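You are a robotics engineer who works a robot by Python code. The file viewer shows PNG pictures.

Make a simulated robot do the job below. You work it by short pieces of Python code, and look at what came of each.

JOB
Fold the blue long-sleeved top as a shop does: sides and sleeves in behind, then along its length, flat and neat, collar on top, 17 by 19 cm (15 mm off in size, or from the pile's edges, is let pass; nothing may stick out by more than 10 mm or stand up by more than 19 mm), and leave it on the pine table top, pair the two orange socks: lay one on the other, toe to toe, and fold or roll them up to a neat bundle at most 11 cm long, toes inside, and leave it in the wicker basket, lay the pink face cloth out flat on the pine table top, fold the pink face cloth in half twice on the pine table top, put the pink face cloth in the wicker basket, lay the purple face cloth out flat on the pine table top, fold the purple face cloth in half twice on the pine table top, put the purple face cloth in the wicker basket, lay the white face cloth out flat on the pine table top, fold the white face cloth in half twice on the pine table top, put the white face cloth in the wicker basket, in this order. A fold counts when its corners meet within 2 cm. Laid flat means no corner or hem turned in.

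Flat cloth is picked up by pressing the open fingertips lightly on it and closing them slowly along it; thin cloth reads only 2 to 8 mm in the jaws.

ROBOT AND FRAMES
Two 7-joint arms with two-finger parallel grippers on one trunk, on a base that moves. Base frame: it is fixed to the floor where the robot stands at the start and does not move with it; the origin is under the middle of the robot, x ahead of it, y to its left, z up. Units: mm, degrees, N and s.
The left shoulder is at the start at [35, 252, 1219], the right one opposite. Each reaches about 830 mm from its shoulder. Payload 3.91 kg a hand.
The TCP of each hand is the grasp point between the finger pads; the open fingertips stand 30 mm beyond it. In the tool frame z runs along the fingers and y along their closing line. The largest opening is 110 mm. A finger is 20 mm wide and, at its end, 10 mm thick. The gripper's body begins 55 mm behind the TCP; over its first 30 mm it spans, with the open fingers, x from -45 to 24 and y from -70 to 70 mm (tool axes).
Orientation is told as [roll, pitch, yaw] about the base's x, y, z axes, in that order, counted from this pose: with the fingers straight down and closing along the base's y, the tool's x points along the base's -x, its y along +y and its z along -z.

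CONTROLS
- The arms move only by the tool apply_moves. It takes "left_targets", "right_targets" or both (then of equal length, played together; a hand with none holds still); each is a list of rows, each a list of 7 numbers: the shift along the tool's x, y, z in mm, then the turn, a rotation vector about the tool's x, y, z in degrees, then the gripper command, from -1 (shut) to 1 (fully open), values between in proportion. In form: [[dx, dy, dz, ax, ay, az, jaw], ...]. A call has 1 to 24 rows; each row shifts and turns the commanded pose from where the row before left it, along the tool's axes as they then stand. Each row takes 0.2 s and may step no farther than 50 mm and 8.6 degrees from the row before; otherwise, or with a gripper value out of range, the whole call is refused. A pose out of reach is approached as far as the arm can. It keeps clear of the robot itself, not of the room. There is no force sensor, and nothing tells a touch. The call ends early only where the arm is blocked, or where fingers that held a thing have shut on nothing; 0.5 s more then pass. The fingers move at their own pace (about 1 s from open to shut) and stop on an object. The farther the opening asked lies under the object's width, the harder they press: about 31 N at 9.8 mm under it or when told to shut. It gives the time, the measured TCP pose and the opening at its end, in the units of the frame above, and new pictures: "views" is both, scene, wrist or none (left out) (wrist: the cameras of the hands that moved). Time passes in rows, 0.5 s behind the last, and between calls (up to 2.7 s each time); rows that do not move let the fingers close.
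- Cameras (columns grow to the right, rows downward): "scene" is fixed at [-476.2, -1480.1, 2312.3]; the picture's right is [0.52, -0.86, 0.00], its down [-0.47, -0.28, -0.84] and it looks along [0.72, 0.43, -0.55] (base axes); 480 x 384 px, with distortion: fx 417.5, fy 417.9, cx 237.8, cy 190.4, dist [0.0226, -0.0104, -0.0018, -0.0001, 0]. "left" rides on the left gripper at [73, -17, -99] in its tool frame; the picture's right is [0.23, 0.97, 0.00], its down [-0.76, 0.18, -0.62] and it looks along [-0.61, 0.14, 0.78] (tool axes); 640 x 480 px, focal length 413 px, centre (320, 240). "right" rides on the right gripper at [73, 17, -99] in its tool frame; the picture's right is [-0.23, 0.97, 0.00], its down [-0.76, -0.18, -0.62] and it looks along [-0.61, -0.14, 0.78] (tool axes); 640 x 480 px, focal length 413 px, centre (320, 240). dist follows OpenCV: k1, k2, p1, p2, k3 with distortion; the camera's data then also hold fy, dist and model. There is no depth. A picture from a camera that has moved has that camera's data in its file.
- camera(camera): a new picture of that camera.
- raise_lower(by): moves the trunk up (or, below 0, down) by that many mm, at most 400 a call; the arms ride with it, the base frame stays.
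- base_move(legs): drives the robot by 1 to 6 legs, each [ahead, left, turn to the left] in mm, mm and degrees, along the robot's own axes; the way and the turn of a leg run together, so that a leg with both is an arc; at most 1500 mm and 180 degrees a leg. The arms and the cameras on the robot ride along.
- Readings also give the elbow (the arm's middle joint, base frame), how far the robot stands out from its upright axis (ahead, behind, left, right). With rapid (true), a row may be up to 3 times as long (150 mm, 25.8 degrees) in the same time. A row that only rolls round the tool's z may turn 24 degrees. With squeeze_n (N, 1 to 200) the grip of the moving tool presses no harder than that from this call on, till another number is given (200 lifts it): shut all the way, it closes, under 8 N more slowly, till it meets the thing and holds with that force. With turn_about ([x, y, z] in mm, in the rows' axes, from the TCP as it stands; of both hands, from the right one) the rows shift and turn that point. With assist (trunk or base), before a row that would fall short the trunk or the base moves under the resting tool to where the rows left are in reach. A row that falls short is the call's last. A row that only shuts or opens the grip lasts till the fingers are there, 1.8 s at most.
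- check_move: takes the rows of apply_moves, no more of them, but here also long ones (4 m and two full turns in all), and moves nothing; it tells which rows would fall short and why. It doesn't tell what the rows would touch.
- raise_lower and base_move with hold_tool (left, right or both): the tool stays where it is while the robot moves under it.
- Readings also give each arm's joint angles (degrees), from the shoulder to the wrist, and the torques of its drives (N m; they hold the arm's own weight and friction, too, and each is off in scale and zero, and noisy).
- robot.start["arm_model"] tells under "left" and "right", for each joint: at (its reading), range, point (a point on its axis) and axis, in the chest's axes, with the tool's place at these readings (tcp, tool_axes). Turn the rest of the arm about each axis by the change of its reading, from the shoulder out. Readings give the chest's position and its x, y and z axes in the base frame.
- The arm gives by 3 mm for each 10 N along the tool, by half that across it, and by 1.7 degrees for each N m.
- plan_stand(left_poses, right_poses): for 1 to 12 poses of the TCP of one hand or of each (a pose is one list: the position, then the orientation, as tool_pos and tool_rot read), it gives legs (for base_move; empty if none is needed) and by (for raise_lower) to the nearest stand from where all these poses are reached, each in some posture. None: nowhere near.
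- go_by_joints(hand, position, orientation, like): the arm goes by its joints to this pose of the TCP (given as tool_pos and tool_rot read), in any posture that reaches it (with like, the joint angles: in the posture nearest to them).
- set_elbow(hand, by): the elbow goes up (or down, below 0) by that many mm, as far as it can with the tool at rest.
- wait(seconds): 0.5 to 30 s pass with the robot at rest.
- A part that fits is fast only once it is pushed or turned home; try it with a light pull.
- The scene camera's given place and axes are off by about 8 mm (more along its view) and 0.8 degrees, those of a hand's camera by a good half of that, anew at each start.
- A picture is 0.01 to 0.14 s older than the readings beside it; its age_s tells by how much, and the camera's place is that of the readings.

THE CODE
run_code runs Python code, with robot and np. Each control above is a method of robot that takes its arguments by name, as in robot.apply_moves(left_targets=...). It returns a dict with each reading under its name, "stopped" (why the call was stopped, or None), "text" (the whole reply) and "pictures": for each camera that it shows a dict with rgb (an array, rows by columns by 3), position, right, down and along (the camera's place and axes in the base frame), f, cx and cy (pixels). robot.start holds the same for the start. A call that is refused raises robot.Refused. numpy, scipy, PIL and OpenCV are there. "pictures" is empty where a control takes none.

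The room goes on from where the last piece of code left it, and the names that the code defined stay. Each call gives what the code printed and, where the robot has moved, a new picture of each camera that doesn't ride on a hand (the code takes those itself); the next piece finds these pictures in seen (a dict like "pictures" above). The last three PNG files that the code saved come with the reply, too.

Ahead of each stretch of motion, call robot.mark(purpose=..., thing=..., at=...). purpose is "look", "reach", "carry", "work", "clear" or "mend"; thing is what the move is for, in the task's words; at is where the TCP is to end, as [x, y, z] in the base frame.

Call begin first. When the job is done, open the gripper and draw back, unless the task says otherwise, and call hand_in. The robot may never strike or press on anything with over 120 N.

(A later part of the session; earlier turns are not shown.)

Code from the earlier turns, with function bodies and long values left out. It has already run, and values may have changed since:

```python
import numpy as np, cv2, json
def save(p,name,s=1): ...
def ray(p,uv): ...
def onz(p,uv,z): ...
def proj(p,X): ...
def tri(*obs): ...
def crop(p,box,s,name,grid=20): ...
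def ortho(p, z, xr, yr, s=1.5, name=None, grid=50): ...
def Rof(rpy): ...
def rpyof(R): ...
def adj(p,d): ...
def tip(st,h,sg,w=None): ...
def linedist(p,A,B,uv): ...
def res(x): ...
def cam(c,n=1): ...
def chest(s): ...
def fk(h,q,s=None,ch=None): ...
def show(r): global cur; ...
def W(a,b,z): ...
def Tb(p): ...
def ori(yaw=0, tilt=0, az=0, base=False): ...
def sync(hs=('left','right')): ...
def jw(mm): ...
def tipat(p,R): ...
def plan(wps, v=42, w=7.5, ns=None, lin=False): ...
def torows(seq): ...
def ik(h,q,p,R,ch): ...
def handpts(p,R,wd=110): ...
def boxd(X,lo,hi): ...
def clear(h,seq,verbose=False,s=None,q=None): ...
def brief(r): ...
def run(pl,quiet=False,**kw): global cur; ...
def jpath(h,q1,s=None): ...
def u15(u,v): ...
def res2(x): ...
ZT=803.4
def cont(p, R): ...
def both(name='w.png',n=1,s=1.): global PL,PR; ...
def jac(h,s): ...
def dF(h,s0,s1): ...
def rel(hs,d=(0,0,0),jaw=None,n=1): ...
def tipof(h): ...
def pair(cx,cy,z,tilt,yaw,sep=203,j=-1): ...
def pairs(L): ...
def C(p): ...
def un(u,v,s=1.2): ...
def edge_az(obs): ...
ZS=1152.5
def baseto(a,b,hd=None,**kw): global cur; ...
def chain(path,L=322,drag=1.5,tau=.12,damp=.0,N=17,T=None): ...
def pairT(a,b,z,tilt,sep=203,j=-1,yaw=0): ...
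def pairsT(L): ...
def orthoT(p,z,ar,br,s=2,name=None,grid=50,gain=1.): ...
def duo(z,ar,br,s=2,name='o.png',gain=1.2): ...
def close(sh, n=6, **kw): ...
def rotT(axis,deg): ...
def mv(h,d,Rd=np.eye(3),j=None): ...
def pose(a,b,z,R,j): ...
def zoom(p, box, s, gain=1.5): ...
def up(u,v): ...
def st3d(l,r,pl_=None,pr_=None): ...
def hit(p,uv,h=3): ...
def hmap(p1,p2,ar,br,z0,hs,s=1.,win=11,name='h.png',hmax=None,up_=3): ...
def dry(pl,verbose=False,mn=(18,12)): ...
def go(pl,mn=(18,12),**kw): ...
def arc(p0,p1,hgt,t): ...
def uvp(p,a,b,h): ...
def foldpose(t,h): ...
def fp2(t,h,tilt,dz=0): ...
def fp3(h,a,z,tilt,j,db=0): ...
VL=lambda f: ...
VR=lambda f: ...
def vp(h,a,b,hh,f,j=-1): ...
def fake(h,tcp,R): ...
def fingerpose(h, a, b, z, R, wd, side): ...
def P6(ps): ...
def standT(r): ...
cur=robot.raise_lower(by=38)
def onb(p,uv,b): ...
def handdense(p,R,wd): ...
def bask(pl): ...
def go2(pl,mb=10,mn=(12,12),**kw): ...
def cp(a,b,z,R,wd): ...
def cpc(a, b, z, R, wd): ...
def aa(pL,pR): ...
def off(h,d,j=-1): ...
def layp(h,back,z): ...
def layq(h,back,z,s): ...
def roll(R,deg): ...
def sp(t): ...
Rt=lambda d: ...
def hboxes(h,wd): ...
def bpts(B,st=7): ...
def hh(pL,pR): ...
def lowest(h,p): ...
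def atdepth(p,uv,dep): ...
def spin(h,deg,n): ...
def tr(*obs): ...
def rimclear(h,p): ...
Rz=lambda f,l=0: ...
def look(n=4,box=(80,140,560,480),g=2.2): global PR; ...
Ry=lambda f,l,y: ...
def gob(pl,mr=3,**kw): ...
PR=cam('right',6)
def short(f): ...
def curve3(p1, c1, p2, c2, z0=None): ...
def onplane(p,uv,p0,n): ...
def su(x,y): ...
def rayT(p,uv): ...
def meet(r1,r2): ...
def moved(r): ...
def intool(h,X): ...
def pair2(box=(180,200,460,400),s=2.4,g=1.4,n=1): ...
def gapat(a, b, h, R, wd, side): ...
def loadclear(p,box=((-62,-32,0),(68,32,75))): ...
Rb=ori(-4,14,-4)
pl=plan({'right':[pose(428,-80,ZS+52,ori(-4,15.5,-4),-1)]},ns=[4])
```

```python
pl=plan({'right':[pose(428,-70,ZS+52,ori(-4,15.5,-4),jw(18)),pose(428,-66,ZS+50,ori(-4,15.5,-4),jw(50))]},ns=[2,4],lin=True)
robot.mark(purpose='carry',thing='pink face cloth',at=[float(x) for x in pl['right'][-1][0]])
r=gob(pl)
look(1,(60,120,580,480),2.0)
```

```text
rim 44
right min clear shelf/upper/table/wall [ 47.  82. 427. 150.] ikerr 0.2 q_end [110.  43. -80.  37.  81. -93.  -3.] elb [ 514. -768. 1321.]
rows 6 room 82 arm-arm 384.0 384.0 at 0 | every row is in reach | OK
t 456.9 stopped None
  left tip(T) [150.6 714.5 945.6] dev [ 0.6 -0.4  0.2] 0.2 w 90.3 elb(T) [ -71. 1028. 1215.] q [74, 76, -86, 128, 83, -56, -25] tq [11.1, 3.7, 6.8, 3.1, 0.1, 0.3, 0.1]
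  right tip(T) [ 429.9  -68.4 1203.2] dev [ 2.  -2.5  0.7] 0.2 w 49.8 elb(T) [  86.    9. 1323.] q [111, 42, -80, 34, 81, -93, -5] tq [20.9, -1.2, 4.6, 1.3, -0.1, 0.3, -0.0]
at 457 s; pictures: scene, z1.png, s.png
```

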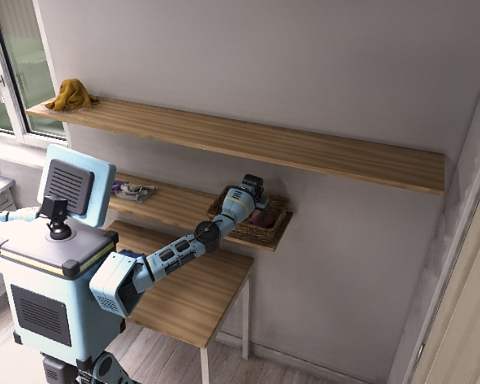

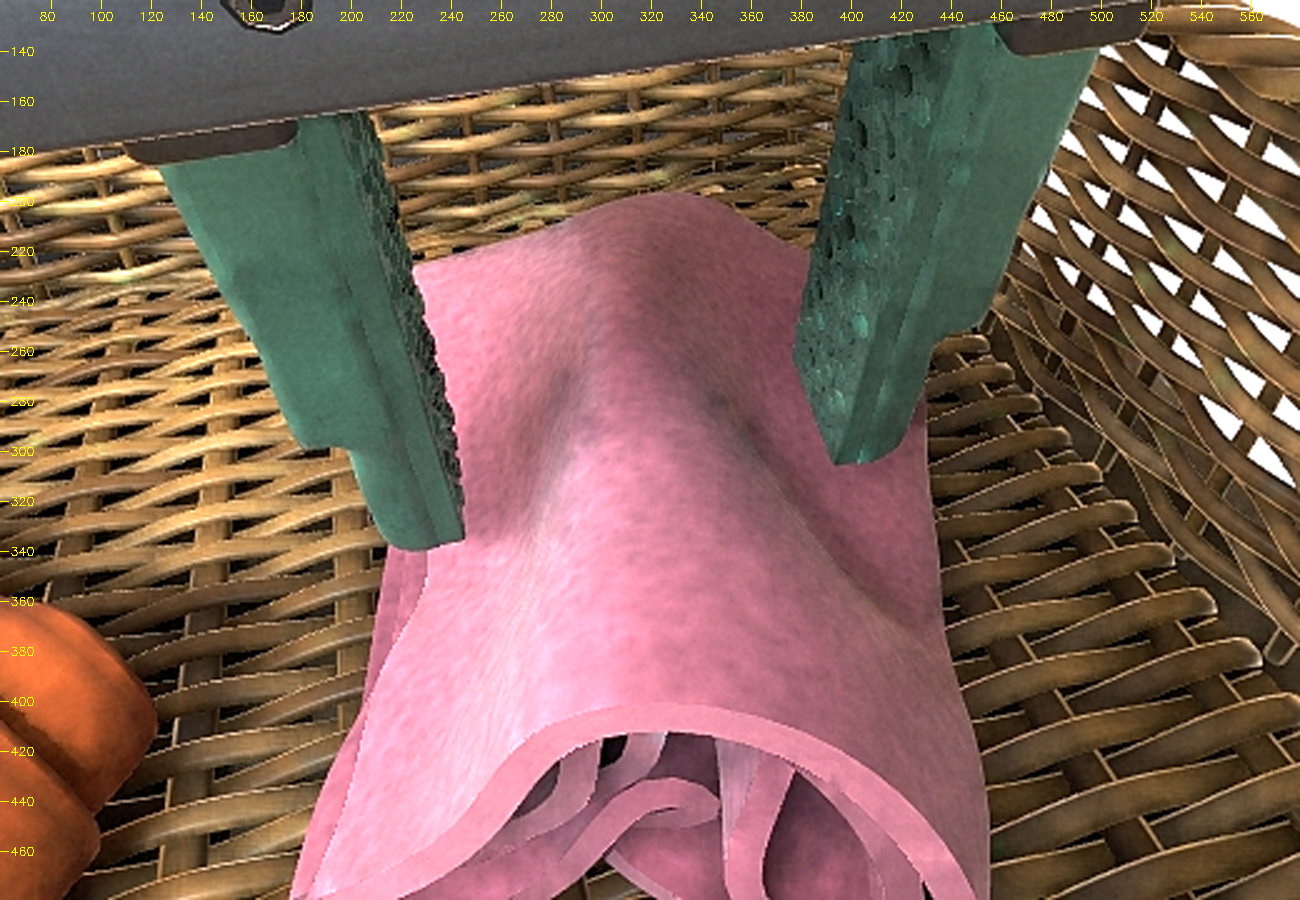

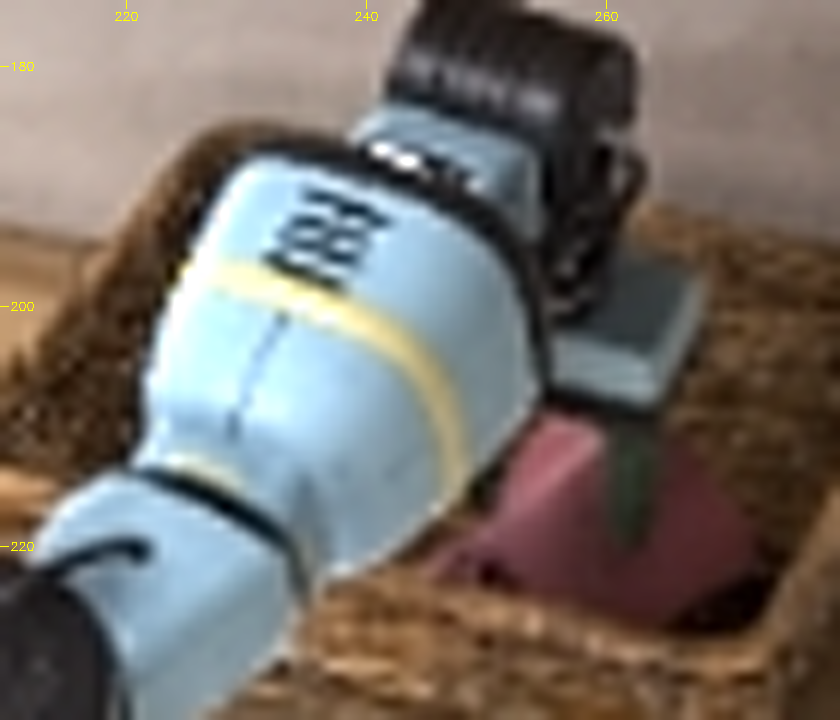

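```python
Rb=ori(-4,14.5,-4)
pl=plan({'right':[pose(427,-68,ZS+36,roll(Rb,9),jw(46)),pose(427,-62,ZS+30,roll(Rb,7),jw(62)),pose(427,-72,ZS+24,roll(Rb,1),jw(76))]},ns=[3,3,4],lin=True)
robot.mark(purpose='work',thing='pink face cloth',at=[float(x) for x in pl['right'][-1][0]])
r=gob(pl)
look(1,(60,120,580,480),2.0)
```

```text
rim 26
right min clear shelf/upper/table/wall [ 20.  84. 425. 145.] ikerr 0.2 q_end [108.  44. -80.  38.  81. -92.  -2.] elb [ 513. -774. 1309.]
rows 10 room 88 arm-arm 384.0 384.0 at 0 | every row is in reach | OK
t 459.3 stopped None
  left tip(T) [150.4 714.7 945.5] dev [ 0.4 -0.2  0.1] 0.2 w 90.3 elb(T) [ -71. 1028. 1215.] q [74, 76, -86, 128, 83, -56, -25] tq [11.1, 3.8, 6.9, 3.1, 0.2, 0.3, 0.1]
  right tip(T) [ 428.   -74.3 1177.3] dev [ 1.  -2.5  0.8] 0.3 w 76.2 elb(T) [  84.    2. 1309.] q [108, 43, -79, 36, 80, -92, -4] tq [19.9, -0.9, 4.5, 1.5, -0.3, 0.1, -0.1]
at 459 s; pictures: scene, z1.png, s.png
```

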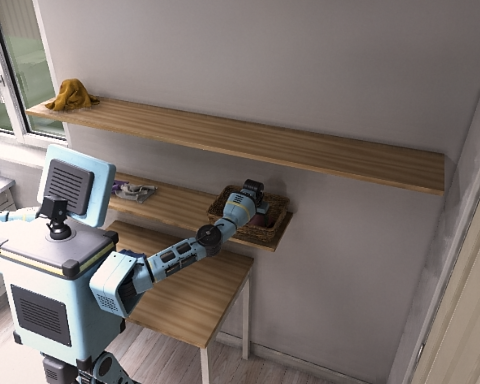

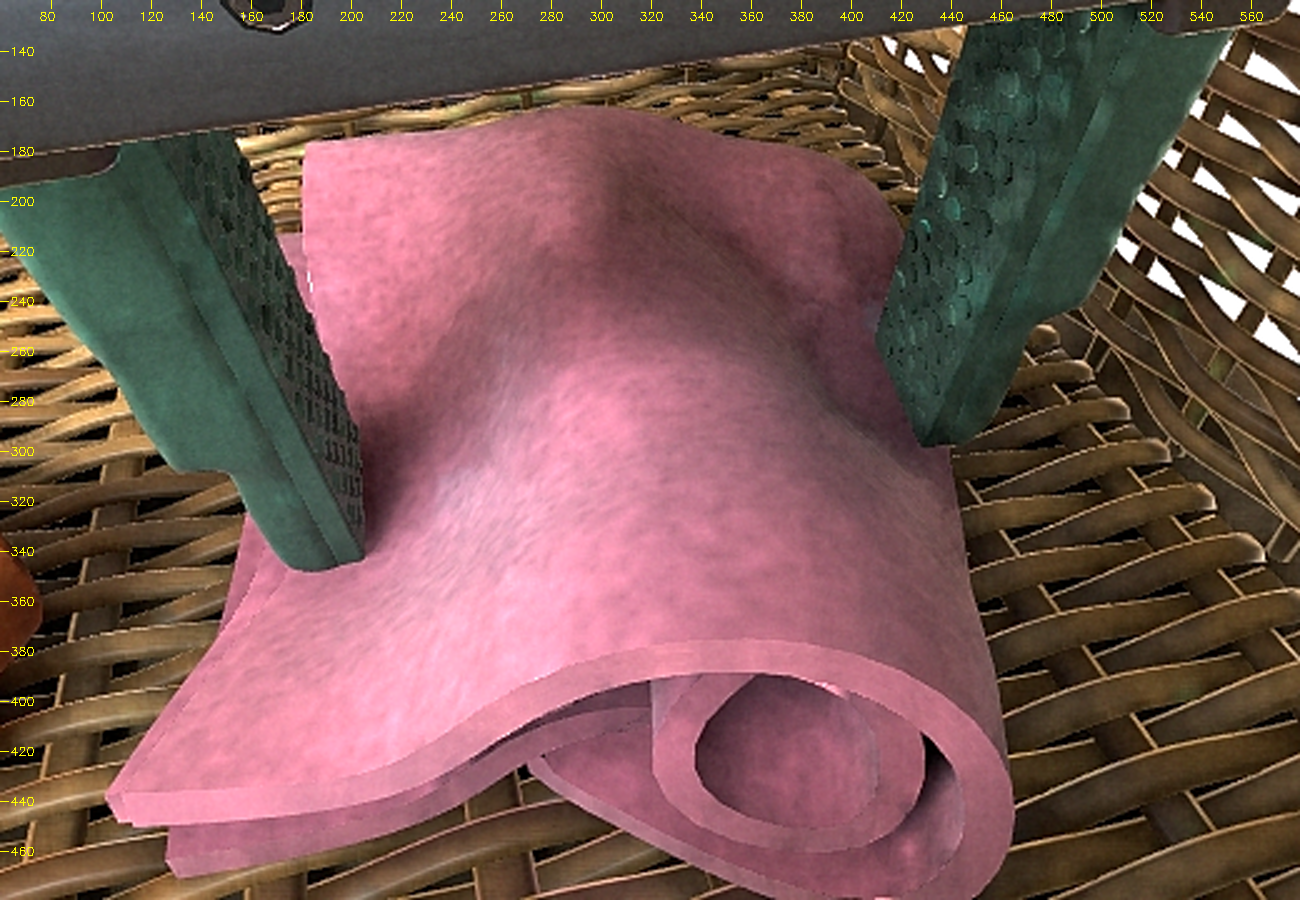

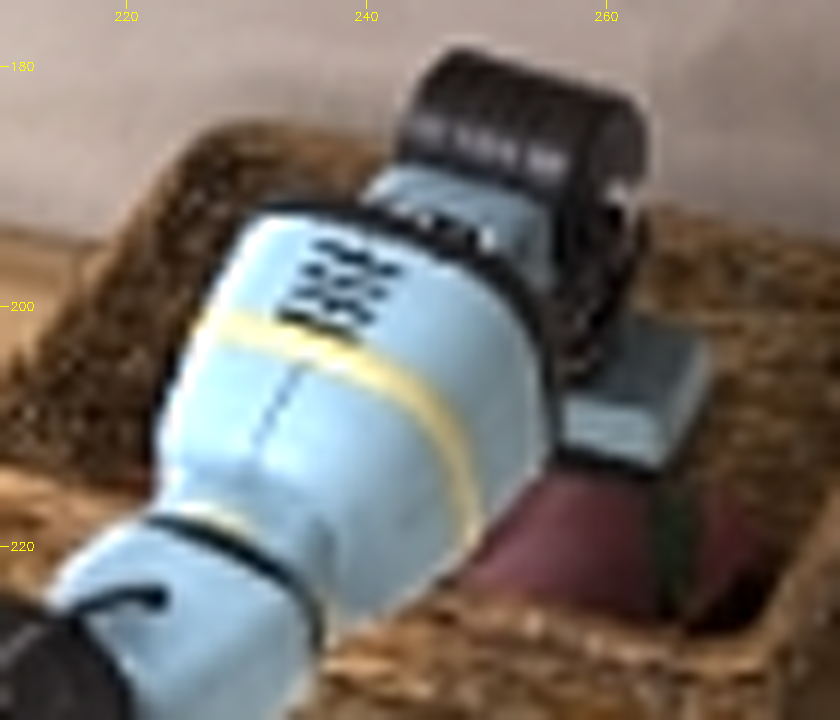

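```python
Rc=ori(-4,15.5,-4)
pl=plan({'right':[pose(425,-94,ZS+23,roll(Rc,1),jw(76)),pose(420,-80,ZS+62,roll(Rc,6),jw(50)),pose(406,-58,ZS+58,roll(Rb,8),jw(6)),pose(406,-57,ZS+20.5,roll(ori(-4,12,-4),8),-1),pose(406,-16,ZS+20.5,roll(ori(-4,12,-4),8),-1)]},ns=[3,2,3,3,6],lin=True)
robot.mark(purpose='mend',thing='pink face cloth',at=[float(x) for x in pl['right'][-1][0]])
print([rimclear('right',p) for p in pl['right'][2::3]])
pl1={'right':pl['right'][:12]};pl2={'right':pl['right'][11:]}
dry(pl,mn=(12,12))
r=gob(pl1)
look(1,(60,120,580,480),2.0)
```

```text
[(19, [424.0, -144.0, 51.0]), (44, [419.0, -122.0, 93.0]), (41, [384.0, -73.0, 100.0]), (24, [363.0, -69.0, 102.0]), (24, [363.0, -49.0, 102.0]), (24, [363.0, -28.0, 102.0])]
right min clear shelf/upper/table/wall [ 17.  73. 424. 148.] ikerr 0.3 q_end [107.  48. -82.  60.  77. -97.  15.] elb [ 503. -791. 1302.]
rows 17 room 73 arm-arm 384.0 384.0 at 0 | every row is in reach | OK
rim 11
right min clear shelf/upper/table/wall [ 17.  73. 425. 148.] ikerr 0.3 q_end [107.  48. -82.  54.  77. -95.   8.] elb [ 501. -794. 1304.]
rows 11 room 73 arm-arm 384.0 384.0 at 0 | every row is in reach | OK
t 462.1 stopped None
  left tip(T) [150.4 714.7 945.4] dev [ 0.4 -0.2 -0. ] 0.2 w 90.3 elb(T) [ -71. 1028. 1215.] q [74, 76, -86, 128, 83, -56, -25] tq [10.8, 3.3, 6.8, 3.0, 0.1, 0.3, 0.1]
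  right tip(T) [ 407.4  -59.3 1175.1] dev [ 1.4 -2.4  2.1] 0.4 w 0.0 elb(T) [  67.  -17. 1308.] q [108, 48, -84, 52, 78, -95, 7] tq [18.9, -1.0, 5.5, 1.0, 0.2, -0.1, -0.0]
at 462 s; pictures: scene, z1.png, s.png
```

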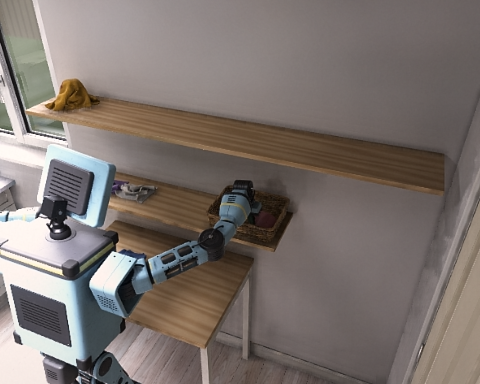

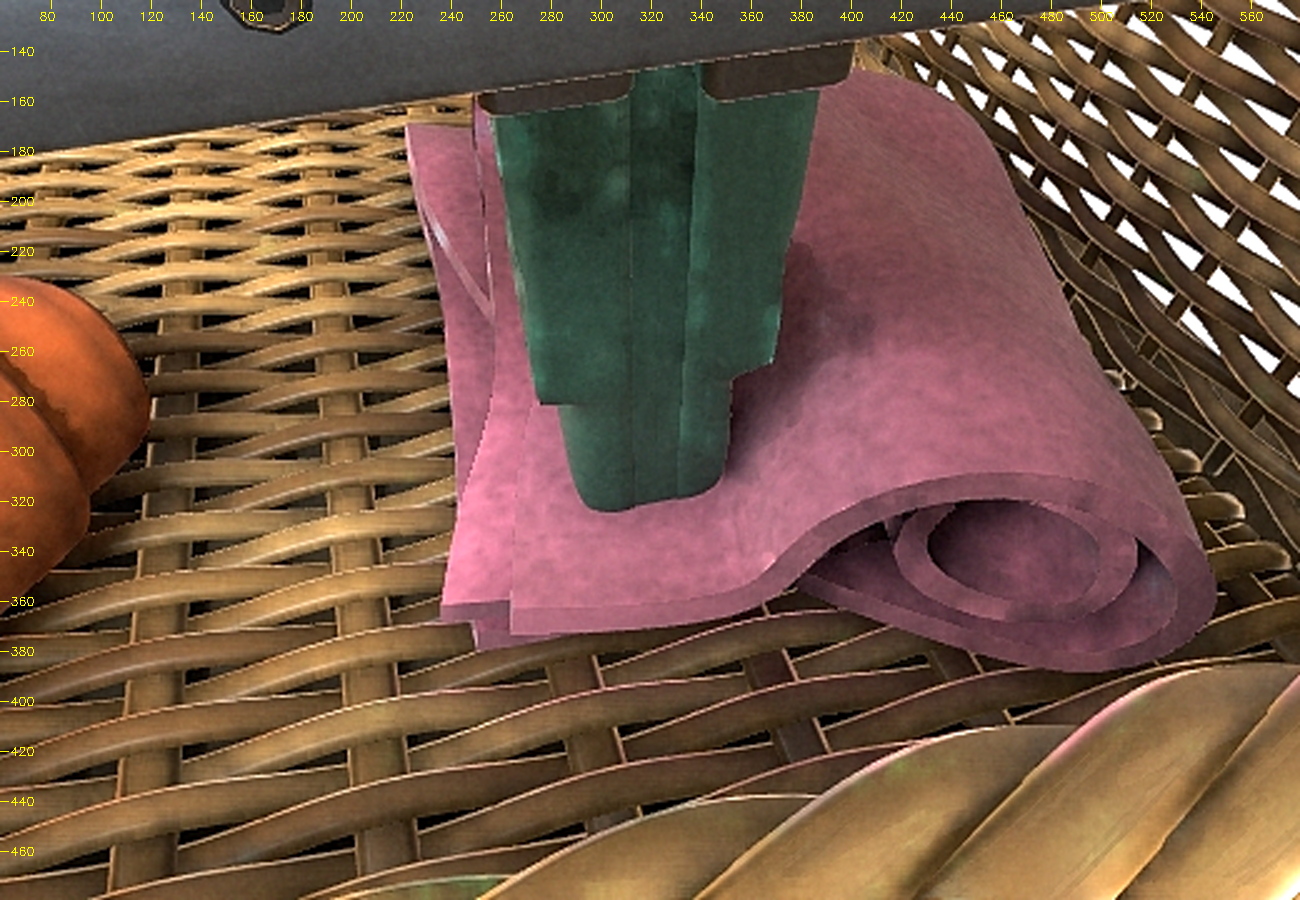

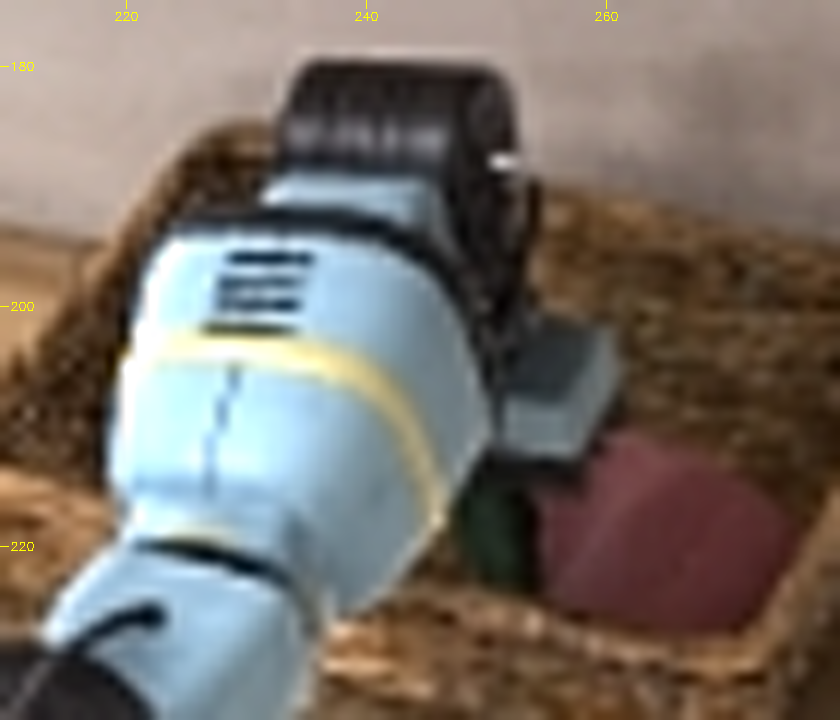

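```python
r=gob(pl2)
look(1,(100,120,620,480),2.0)
```

```text
rim 24
right min clear shelf/upper/table/wall [ 17. 112. 425. 163.] ikerr 0.1 q_end [108.  48. -84.  60.  78. -96.  15.] elb [ 502. -791. 1305.]
rows 6 room 88 arm-arm 384.0 384.0 at 0 | every row is in reach | OK
t 463.6 stopped None
  left tip(T) [150.4 714.6 945.5] dev [ 0.4 -0.3  0.1] 0.2 w 90.3 elb(T) [ -71. 1028. 1215.] q [74, 76, -86, 128, 83, -56, -25] tq [11.4, 4.1, 6.9, 3.0, 0.1, 0.3, 0.1]
  right tip(T) [ 406.4  -19.4 1175.2] dev [ 0.4 -3.4  2.2] 0.2 w 0.0 elb(T) [  68.  -17. 1305.] q [108, 48, -83, 59, 78, -96, 14] tq [17.7, -1.5, 6.2, 0.7, 0.4, -0.1, 0.0]
at 464 s; pictures: scene, z1.png, s.png
```

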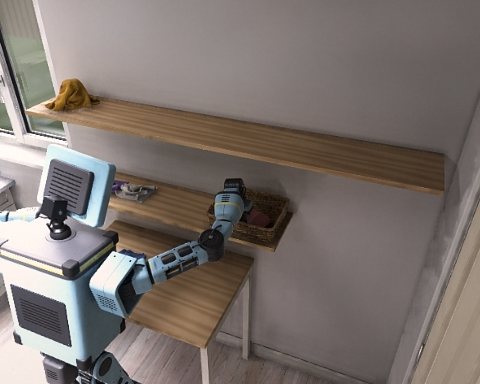

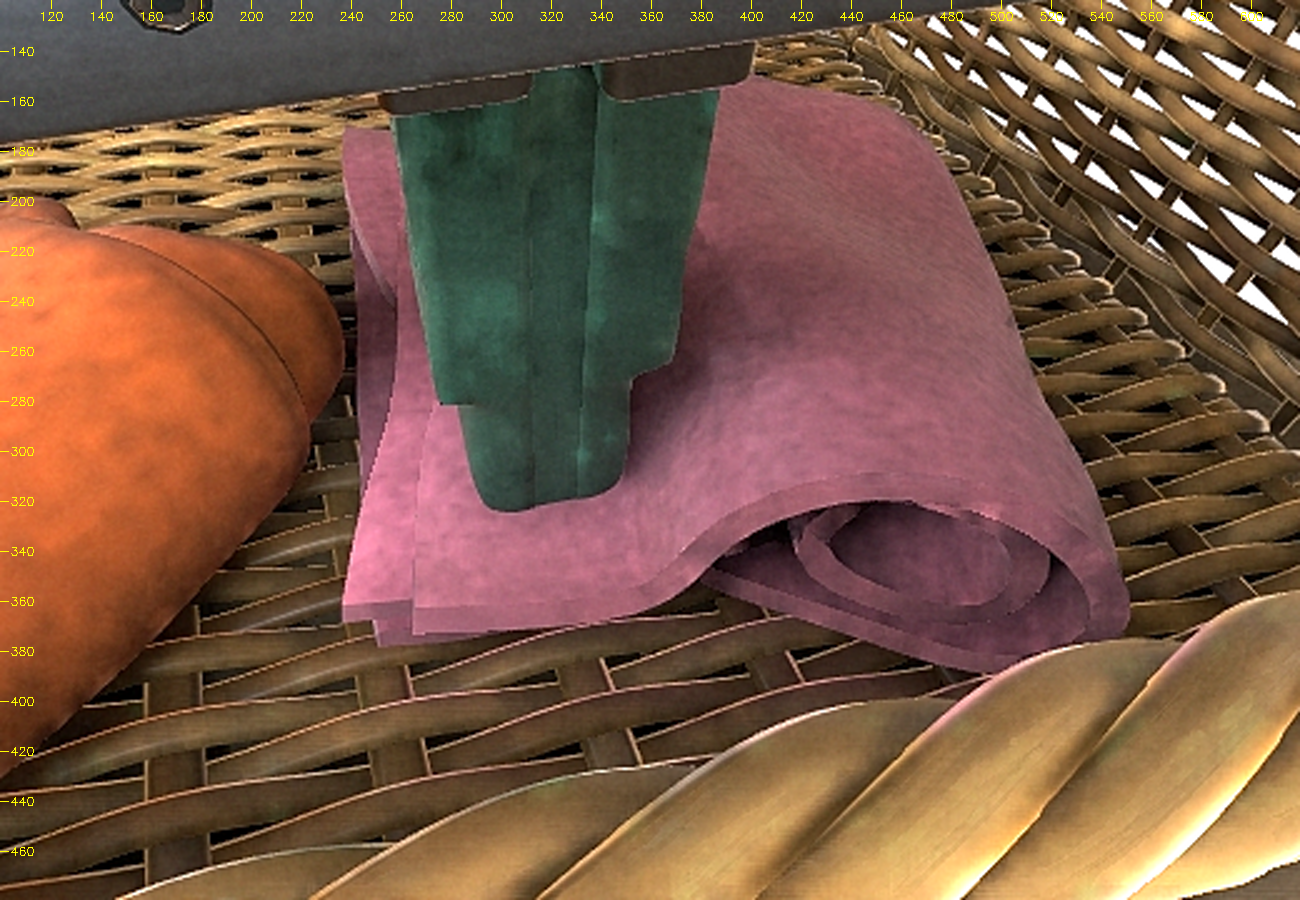

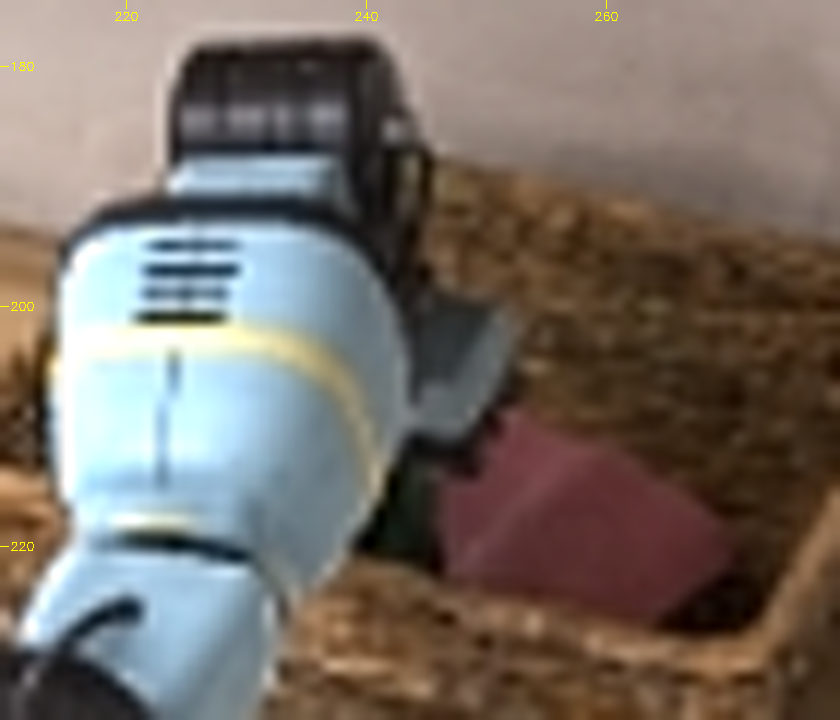

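```python
Rd_=ori(-4,11,-4)
pl=plan({'right':[pose(405,-20,ZS+50,roll(Rd_,6),jw(10)),pose(403,-49,ZS+50,roll(Rd_,3),jw(58)),pose(403,-49,ZS+22,roll(Rd_,1),jw(58))]},ns=[2,3,4],lin=True)
r=gob(pl)
look(1,(100,120,620,480),2.0)
```

```text
rim 20
right min clear shelf/upper/table/wall [ 17.  80. 425. 163.] ikerr 0.3 q_end [107.  48. -81.  50.  82. -96.   5.] elb [ 501. -792. 1304.]
rows 9 room 80 arm-arm 384.0 384.0 at 0 | every row is in reach | OK
t 465.7 stopped None
  left tip(T) [150.6 714.6 945.7] dev [ 0.5 -0.3  0.3] 0.2 w 90.3 elb(T) [ -71. 1028. 1215.] q [74, 76, -86, 128, 83, -56, -25] tq [10.5, 3.4, 6.6, 2.7, 0.1, 0.4, 0.1]
  right tip(T) [ 404.   -51.8 1177. ] dev [ 1.1 -2.8  2.6] 0.2 w 57.9 elb(T) [  68.  -17. 1307.] q [108, 47, -82, 48, 82, -96, 4] tq [18.2, -0.9, 5.3, 1.2, 0.2, -0.0, -0.1]
at 466 s; pictures: scene, z1.png, s.png
```

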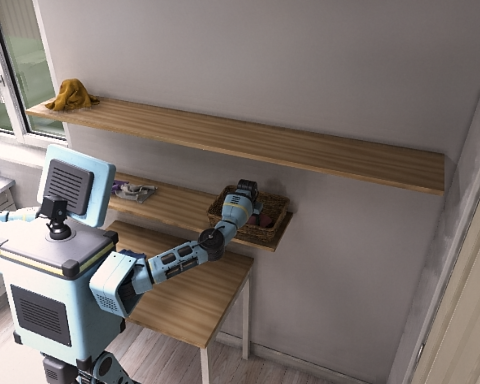

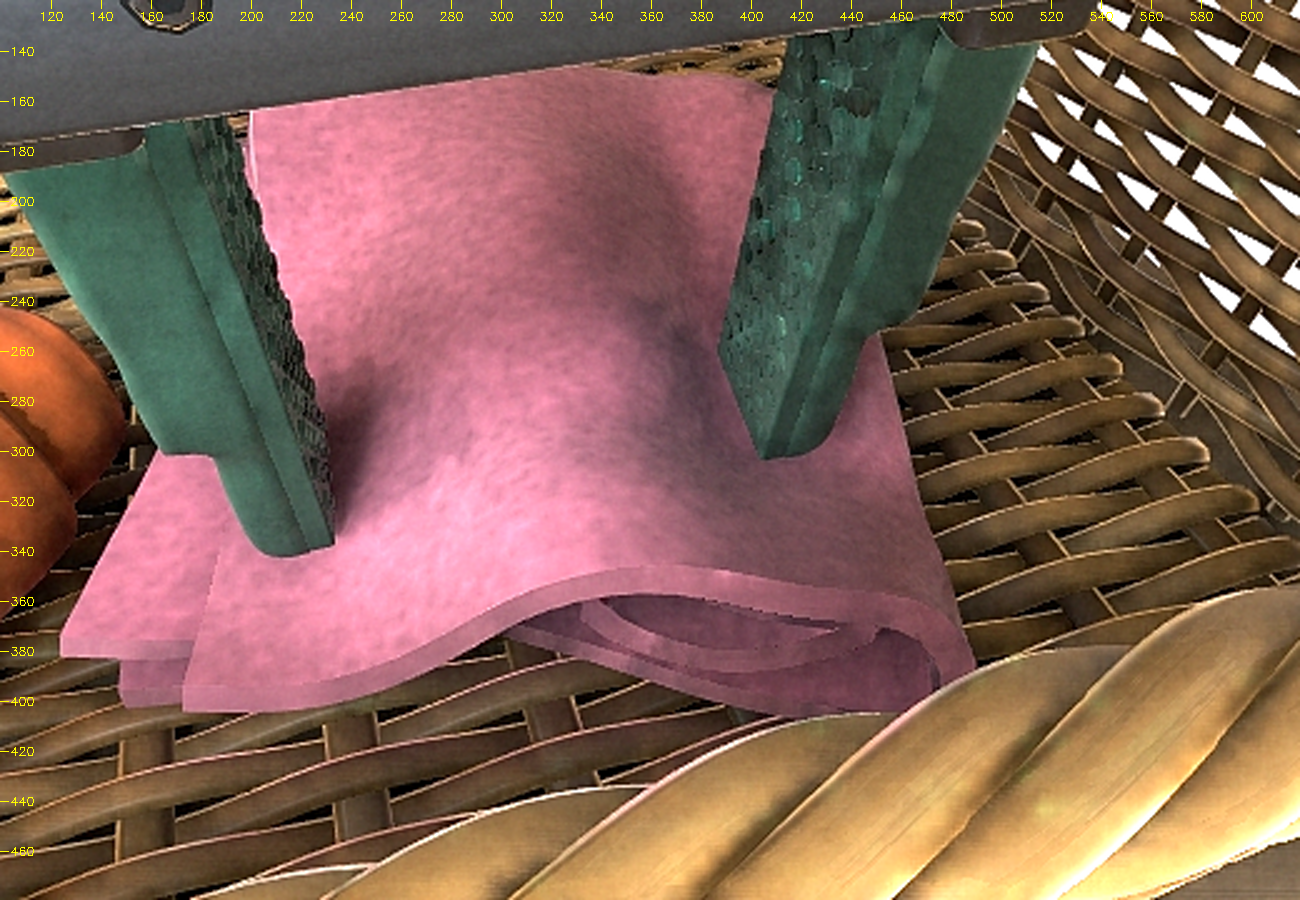

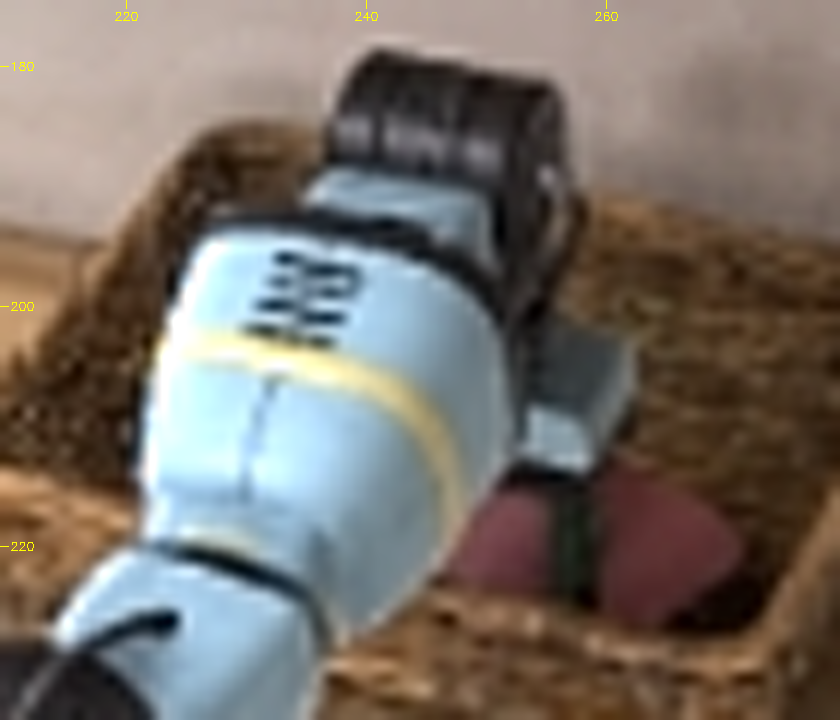

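```python
pl=plan({'right':[pose(403,-57,ZS+22.5,roll(Rd_,1.5),jw(74))]},ns=[5],lin=True)
r=gob(pl)
look(1,(100,120,620,480),2.0)
```

```text
rim 20
right min clear shelf/upper/table/wall [ 19. 107. 426. 167.] ikerr 0.0 q_end [108.  48. -82.  48.  82. -96.   4.] elb [ 502. -791. 1307.]
rows 5 room 99 arm-arm 384.0 384.0 at 2 | every row is in reach | OK
t 467.2 stopped None
  left tip(T) [150.4 714.8 945.6] dev [ 0.4 -0.1  0.2] 0.2 w 90.3 elb(T) [ -71. 1028. 1215.] q [74, 76, -86, 128, 83, -56, -25] tq [11.1, 4.0, 6.8, 2.8, 0.1, 0.3, 0.1]
  right tip(T) [ 404.   -58.6 1175.9] dev [ 1.  -1.7  0.9] 0.5 w 74.1 elb(T) [  68.  -17. 1307.] q [108, 47, -82, 47, 82, -96, 2] tq [19.3, -1.1, 5.1, 0.6, -0.3, 0.0, -0.1]
at 467 s; pictures: scene, z1.png, s.png
```

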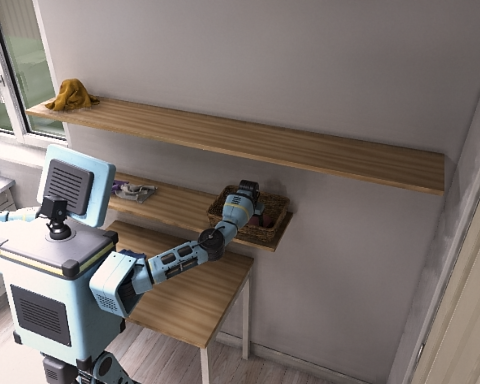

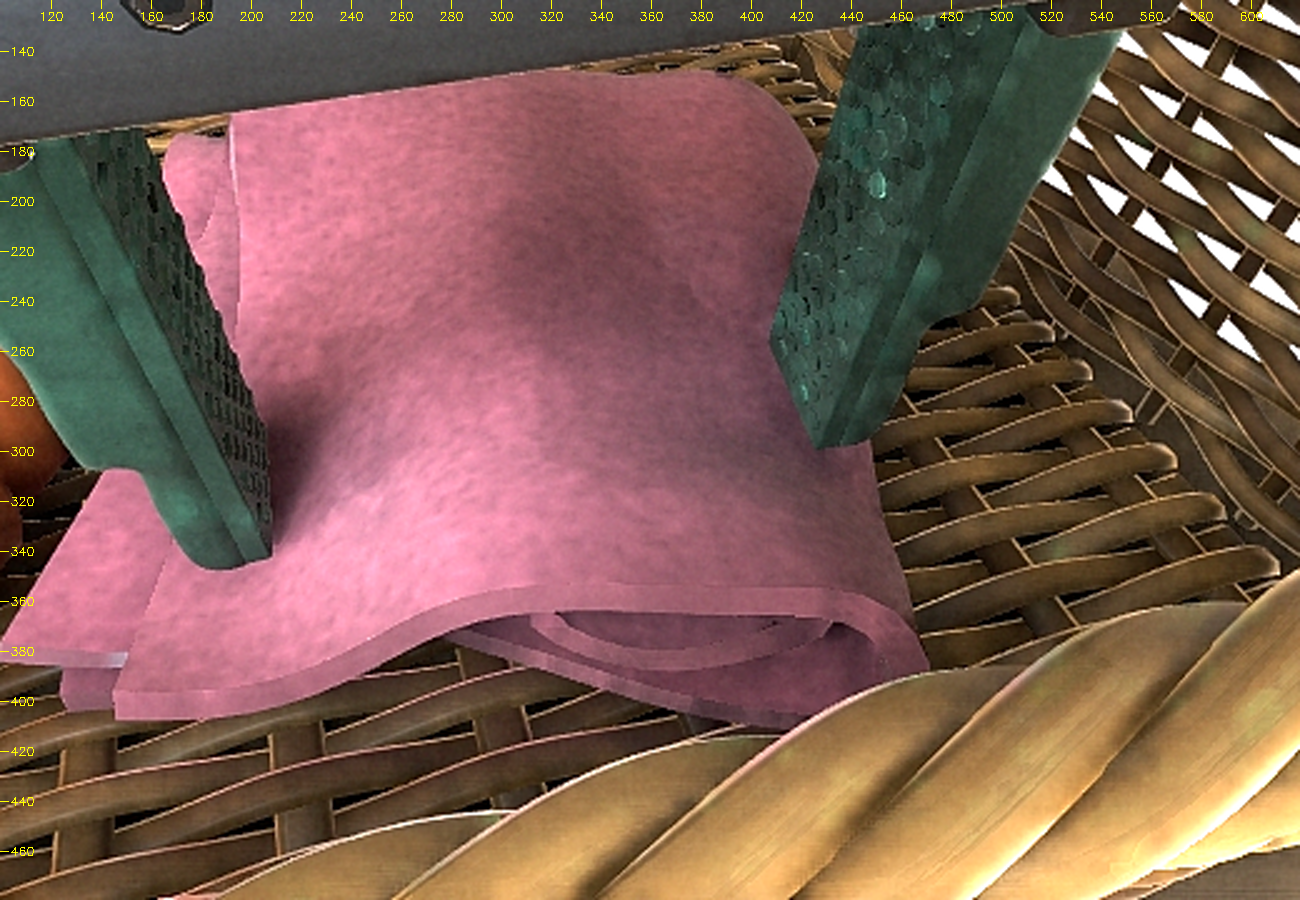

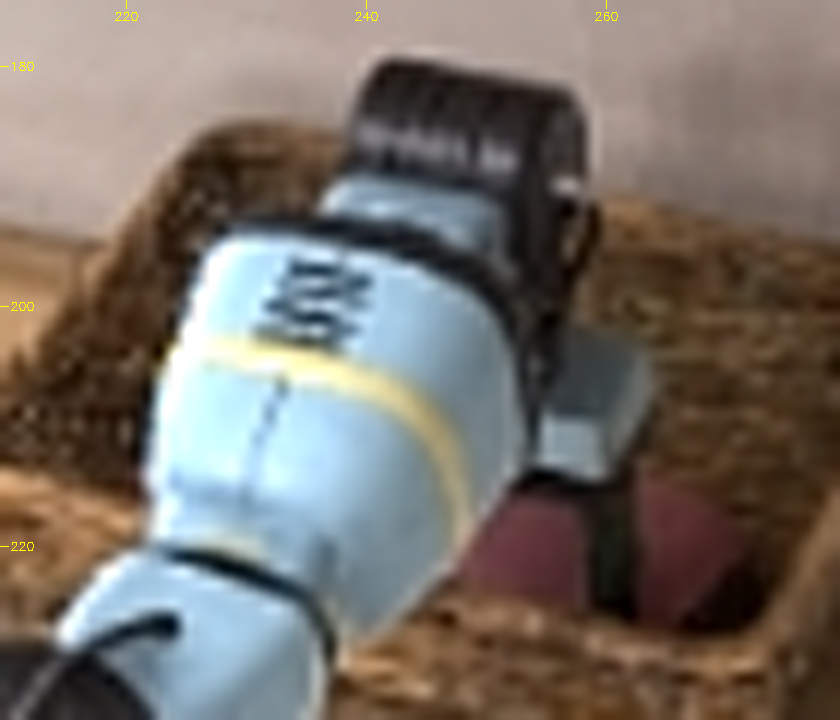

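```python
FL=ZS+7.8
Re=roll(ori(-4,2,-4),16)
pl=plan({'right':[pose(405,-60,ZS+21.5,roll(Rd_,1),jw(70)),pose(408,-95,ZS+21.5,roll(ori(-4,11.5,-4),1),jw(70)),pose(408,-80,ZS+52,roll(ori(-4,10,-4),10),jw(60)),cpc(408,-52,FL+22,roll(ori(-4,5,-4),16),54)]},ns=[1,4,3,3],lin=True)
r=gob(pl)
look(2,(100,120,620,480),2.0)
```

```text
rim 13
right min clear shelf/upper/table/wall [ 18.  80. 426. 149.] ikerr 0.3 q_end [ 112.   39.  -89.   42.   73. -101.    4.] elb [ 524. -746. 1326.]
rows 11 room 80 arm-arm 384.0 384.0 at 0 | every row is in reach | OK
t 470.3 stopped None
  left tip(T) [150.8 714.7 945.8] dev [ 0.7 -0.2  0.4] 0.2 w 90.3 elb(T) [ -71. 1028. 1215.] q [74, 76, -86, 128, 83, -56, -25] tq [10.6, 3.2, 6.7, 2.7, 0.1, 0.4, 0.1]
  right tip(T) [ 408.8  -54.5 1193. ] dev [ 0.8 -2.6  0.2] 0.3 w 53.4 elb(T) [  97.   24. 1328.] q [112, 38, -91, 41, 74, -101, 3] tq [21.6, -2.0, 5.5, 0.5, -0.3, 0.1, -0.0]
at 470 s; pictures: scene, z1.png, s.png
```

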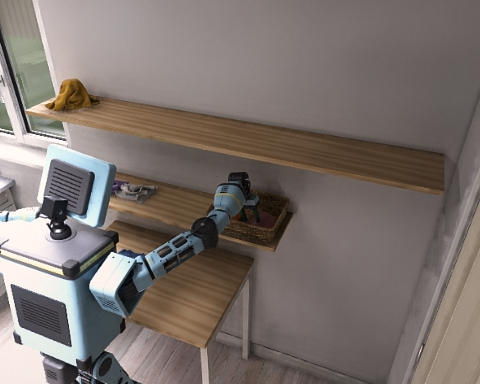

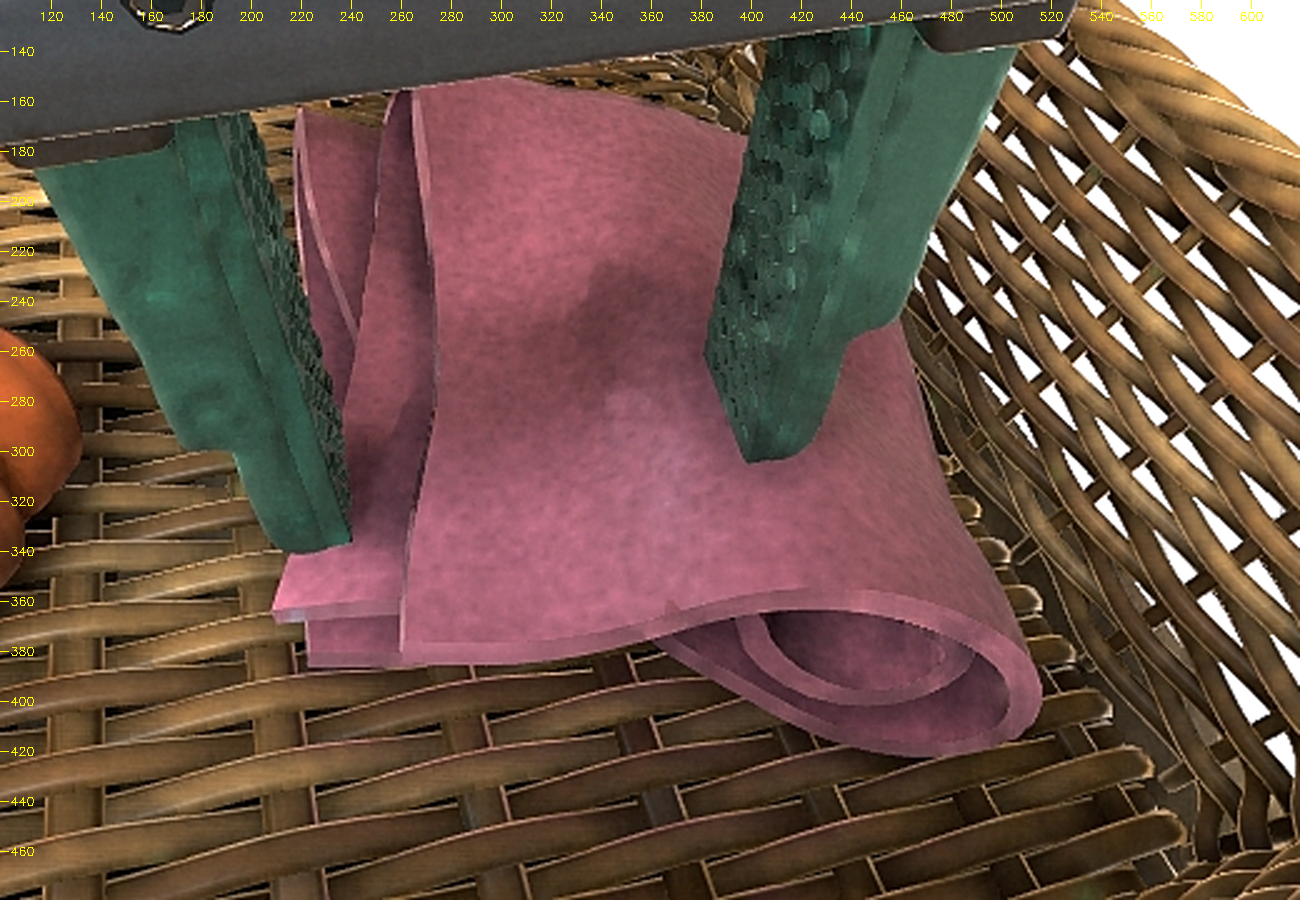

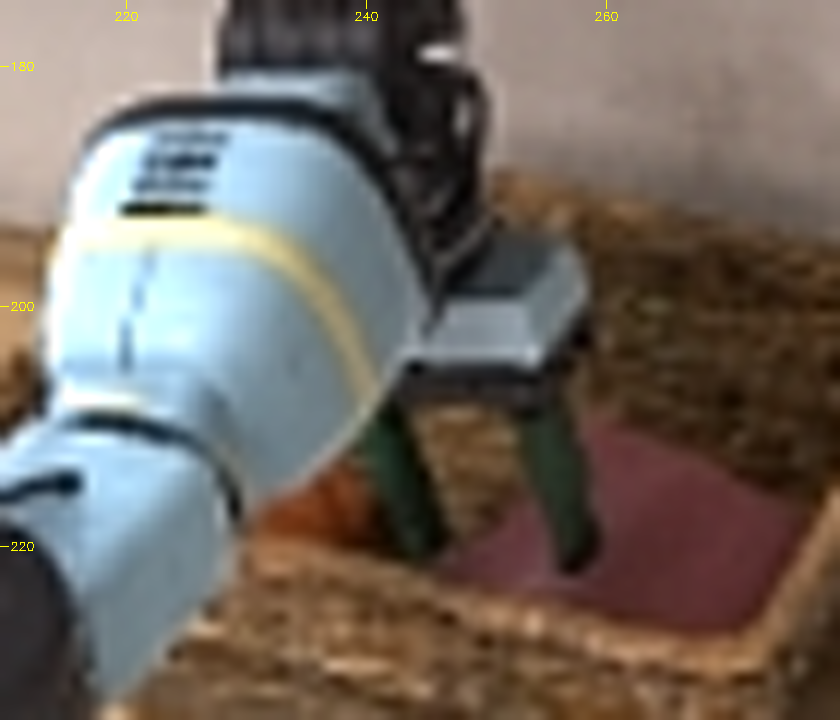

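```python
dS=FL-ZT
print('inner',hit(PR,[(209,363),(236,290)],dS+12),'bottom',hit(PR,[(223,386),(222,240),(219,170)],dS+1),'top',hit(PR,[(260,378),(272,300)],dS+18),'spine',hit(PR,[(515,390),(460,250)],dS+18))
print(Tb(np.array(cur['right_tool_pos'])+Rof(cur['right_tool_rot'])@[0,26.7,30])-[0,0,FL])
```

```text
inner [[400.8 -18.3]
 [431.2 -32.7]] bottom [[397.  -23.5]
 [470.6 -33.7]
 [527.4 -40.2]] top [[389.5 -32.9]
 [420.2 -44.1]] spine [[ 367.2 -128.3]
 [ 440.  -149.1]]
[411.1  -28.93  25.37]
at 470 s; pictures: none, as the robot has not moved
```

```python
Re=roll(ori(-10,3,-10),19)
pl=plan({'right':[cpc(418,-42,FL+10,Re,50),cpc(418,-42,FL-2,Re,50)]},ns=[2,2],lin=True)
r=gob(pl)
look(1,(140,160,560,480),2.0)
print(Tb(np.array(cur['right_tool_pos'])+Rof(cur['right_tool_rot'])@[0,25,30])-[0,0,FL])
```

```text
rim 20
right min clear shelf/upper/table/wall [  5.  95. 422. 127.] ikerr 0.1 q_end [ 110.   32.  -93.   33.   73. -101.    7.] elb [ 542. -709. 1319.]
rows 4 room 73 arm-arm 384.0 384.0 at 0 | every row is in reach | OK
t 471.4 stopped None
  left tip(T) [149.8 714.9 944.9] dev [-0.3  0.  -0.5] 0.2 w 90.3 elb(T) [ -71. 1028. 1215.] q [74, 76, -86, 128, 83, -56, -25] tq [10.7, 3.4, 6.7, 2.7, 0.1, 0.4, 0.1]
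  right tip(T) [ 419.1  -43.8 1176.3] dev [ 0.9 -1.8  6.7] 0.5 w 49.2 elb(T) [ 120.   62. 1322.] q [110, 31, -92, 30, 72, -101, 6] tq [13.3, -0.9, 2.5, 1.0, 0.9, -0.8, -0.1]
[423.59 -20.54   7.88]
at 471 s; pictures: scene, z1.png, s.png
```

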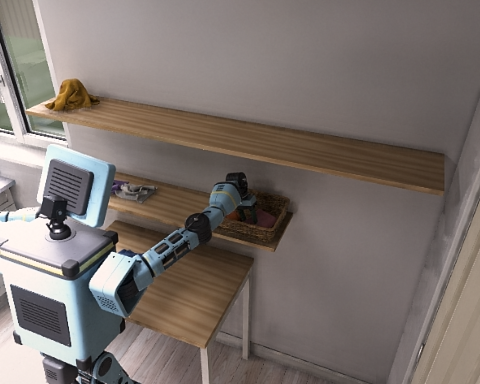

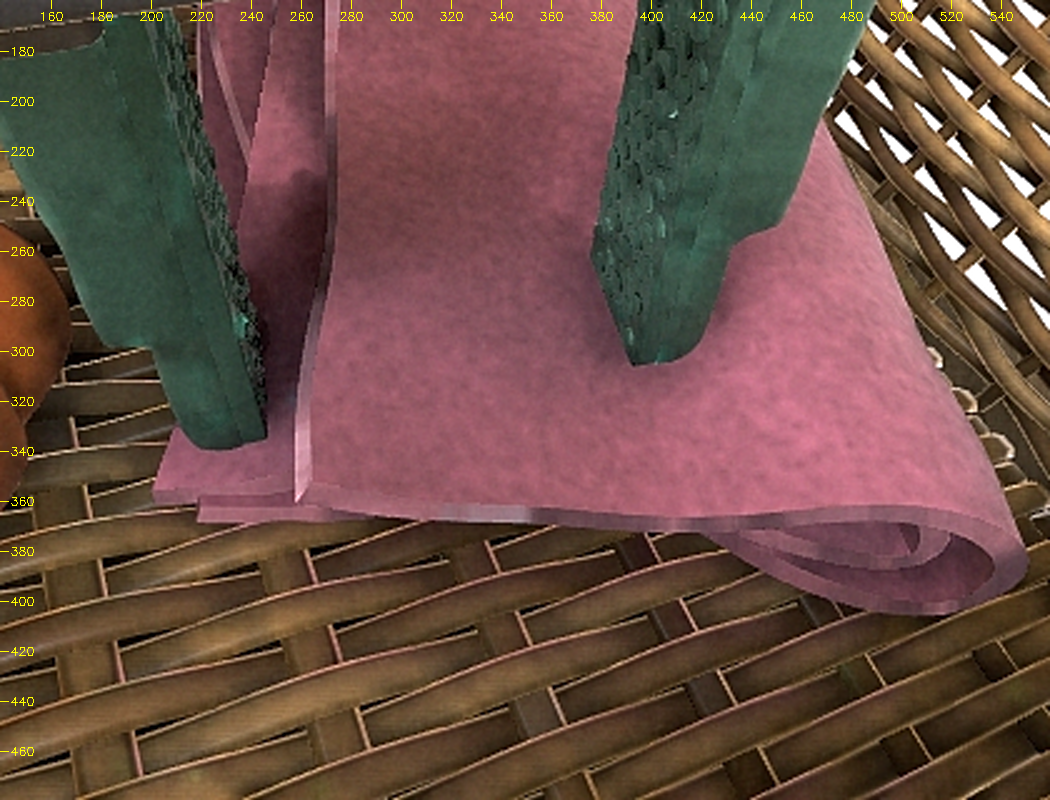

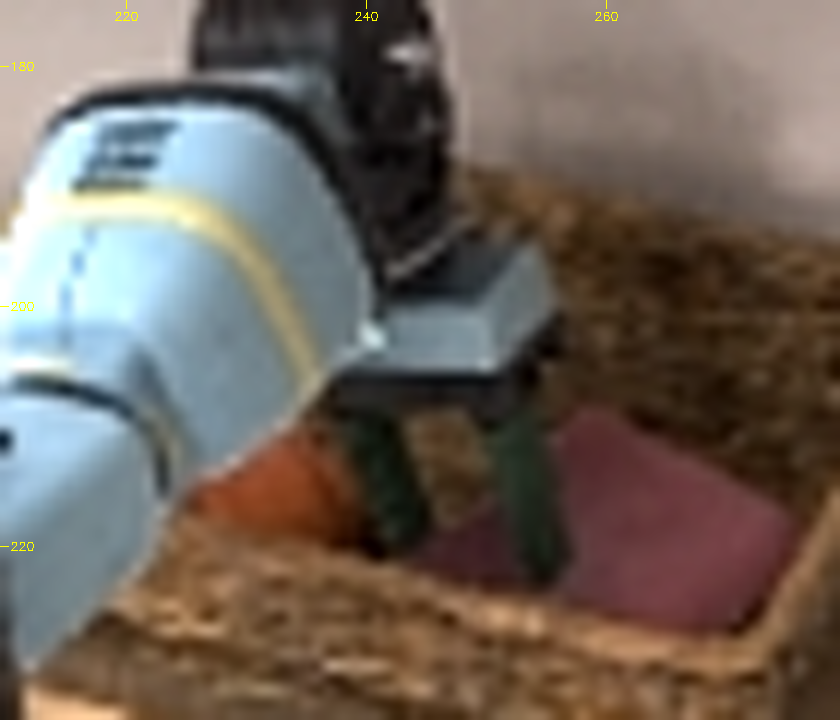

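```python
Re2=roll(ori(-4,2,-4),19)
p1=cpc(418,-42,FL+3,Re,50);p2=cpc(399,-42,FL+3,Re2,50)
def innerat(P,R,wd): # pose with the -y finger's tip edge at base point P
    return (tipat(P+wd/2*R[:,1],R),R,jw(wd))
Pin=p2[0]+30*Re2[:,2]-25*Re2[:,1];print(Tb(Pin)-[0,0,FL])
p3=innerat(Pin,roll(ori(-4,2,-4),6),50);p4=innerat(Pin,roll(ori(-4,2,-4),6),68);p5=innerat(Pin-[0,0,2],roll(ori(-4,2,-4),17.5),68)
pl=plan({'right':[p1,p2,p3,p4,p5]},ns=[1,3,2,2,3],lin=True)
r=gob(pl)
look(1,(100,160,560,480),2.0)
print(Tb(np.array(cur['right_tool_pos'])+Rof(cur['right_tool_rot'])@[0,34,30])-[0,0,FL])
```

```text
[397.07 -65.56  22.21]
rim 20
right min clear shelf/upper/table/wall [  4.  99. 422. 127.] ikerr 0.1 q_end [ 110.   39.  -91.   47.   74. -103.    8.] elb [ 524. -748. 1317.]
rows 11 room 76 arm-arm 384.0 384.0 at 0 | every row is in reach | OK
t 474.0 stopped None
  left tip(T) [150.  715.  945.4] dev [-0.1  0.1 -0. ] 0.2 w 90.3 elb(T) [ -71. 1028. 1215.] q [74, 76, -86, 128, 83, -56, -25] tq [10.6, 3.2, 6.9, 2.8, 0.1, 0.4, 0.1]
  right tip(T) [ 401.1  -34.9 1173.7] dev [ 1.3 -1.7  3.4] 0.6 w 67.8 elb(T) [  97.   21. 1315.] q [110, 39, -89, 47, 73, -103, 7] tq [17.7, -1.1, 4.4, 0.3, 0.1, -0.2, -0.0]
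[403.4   -2.56   3.23]
at 474 s; pictures: scene, z1.png, s.png
```

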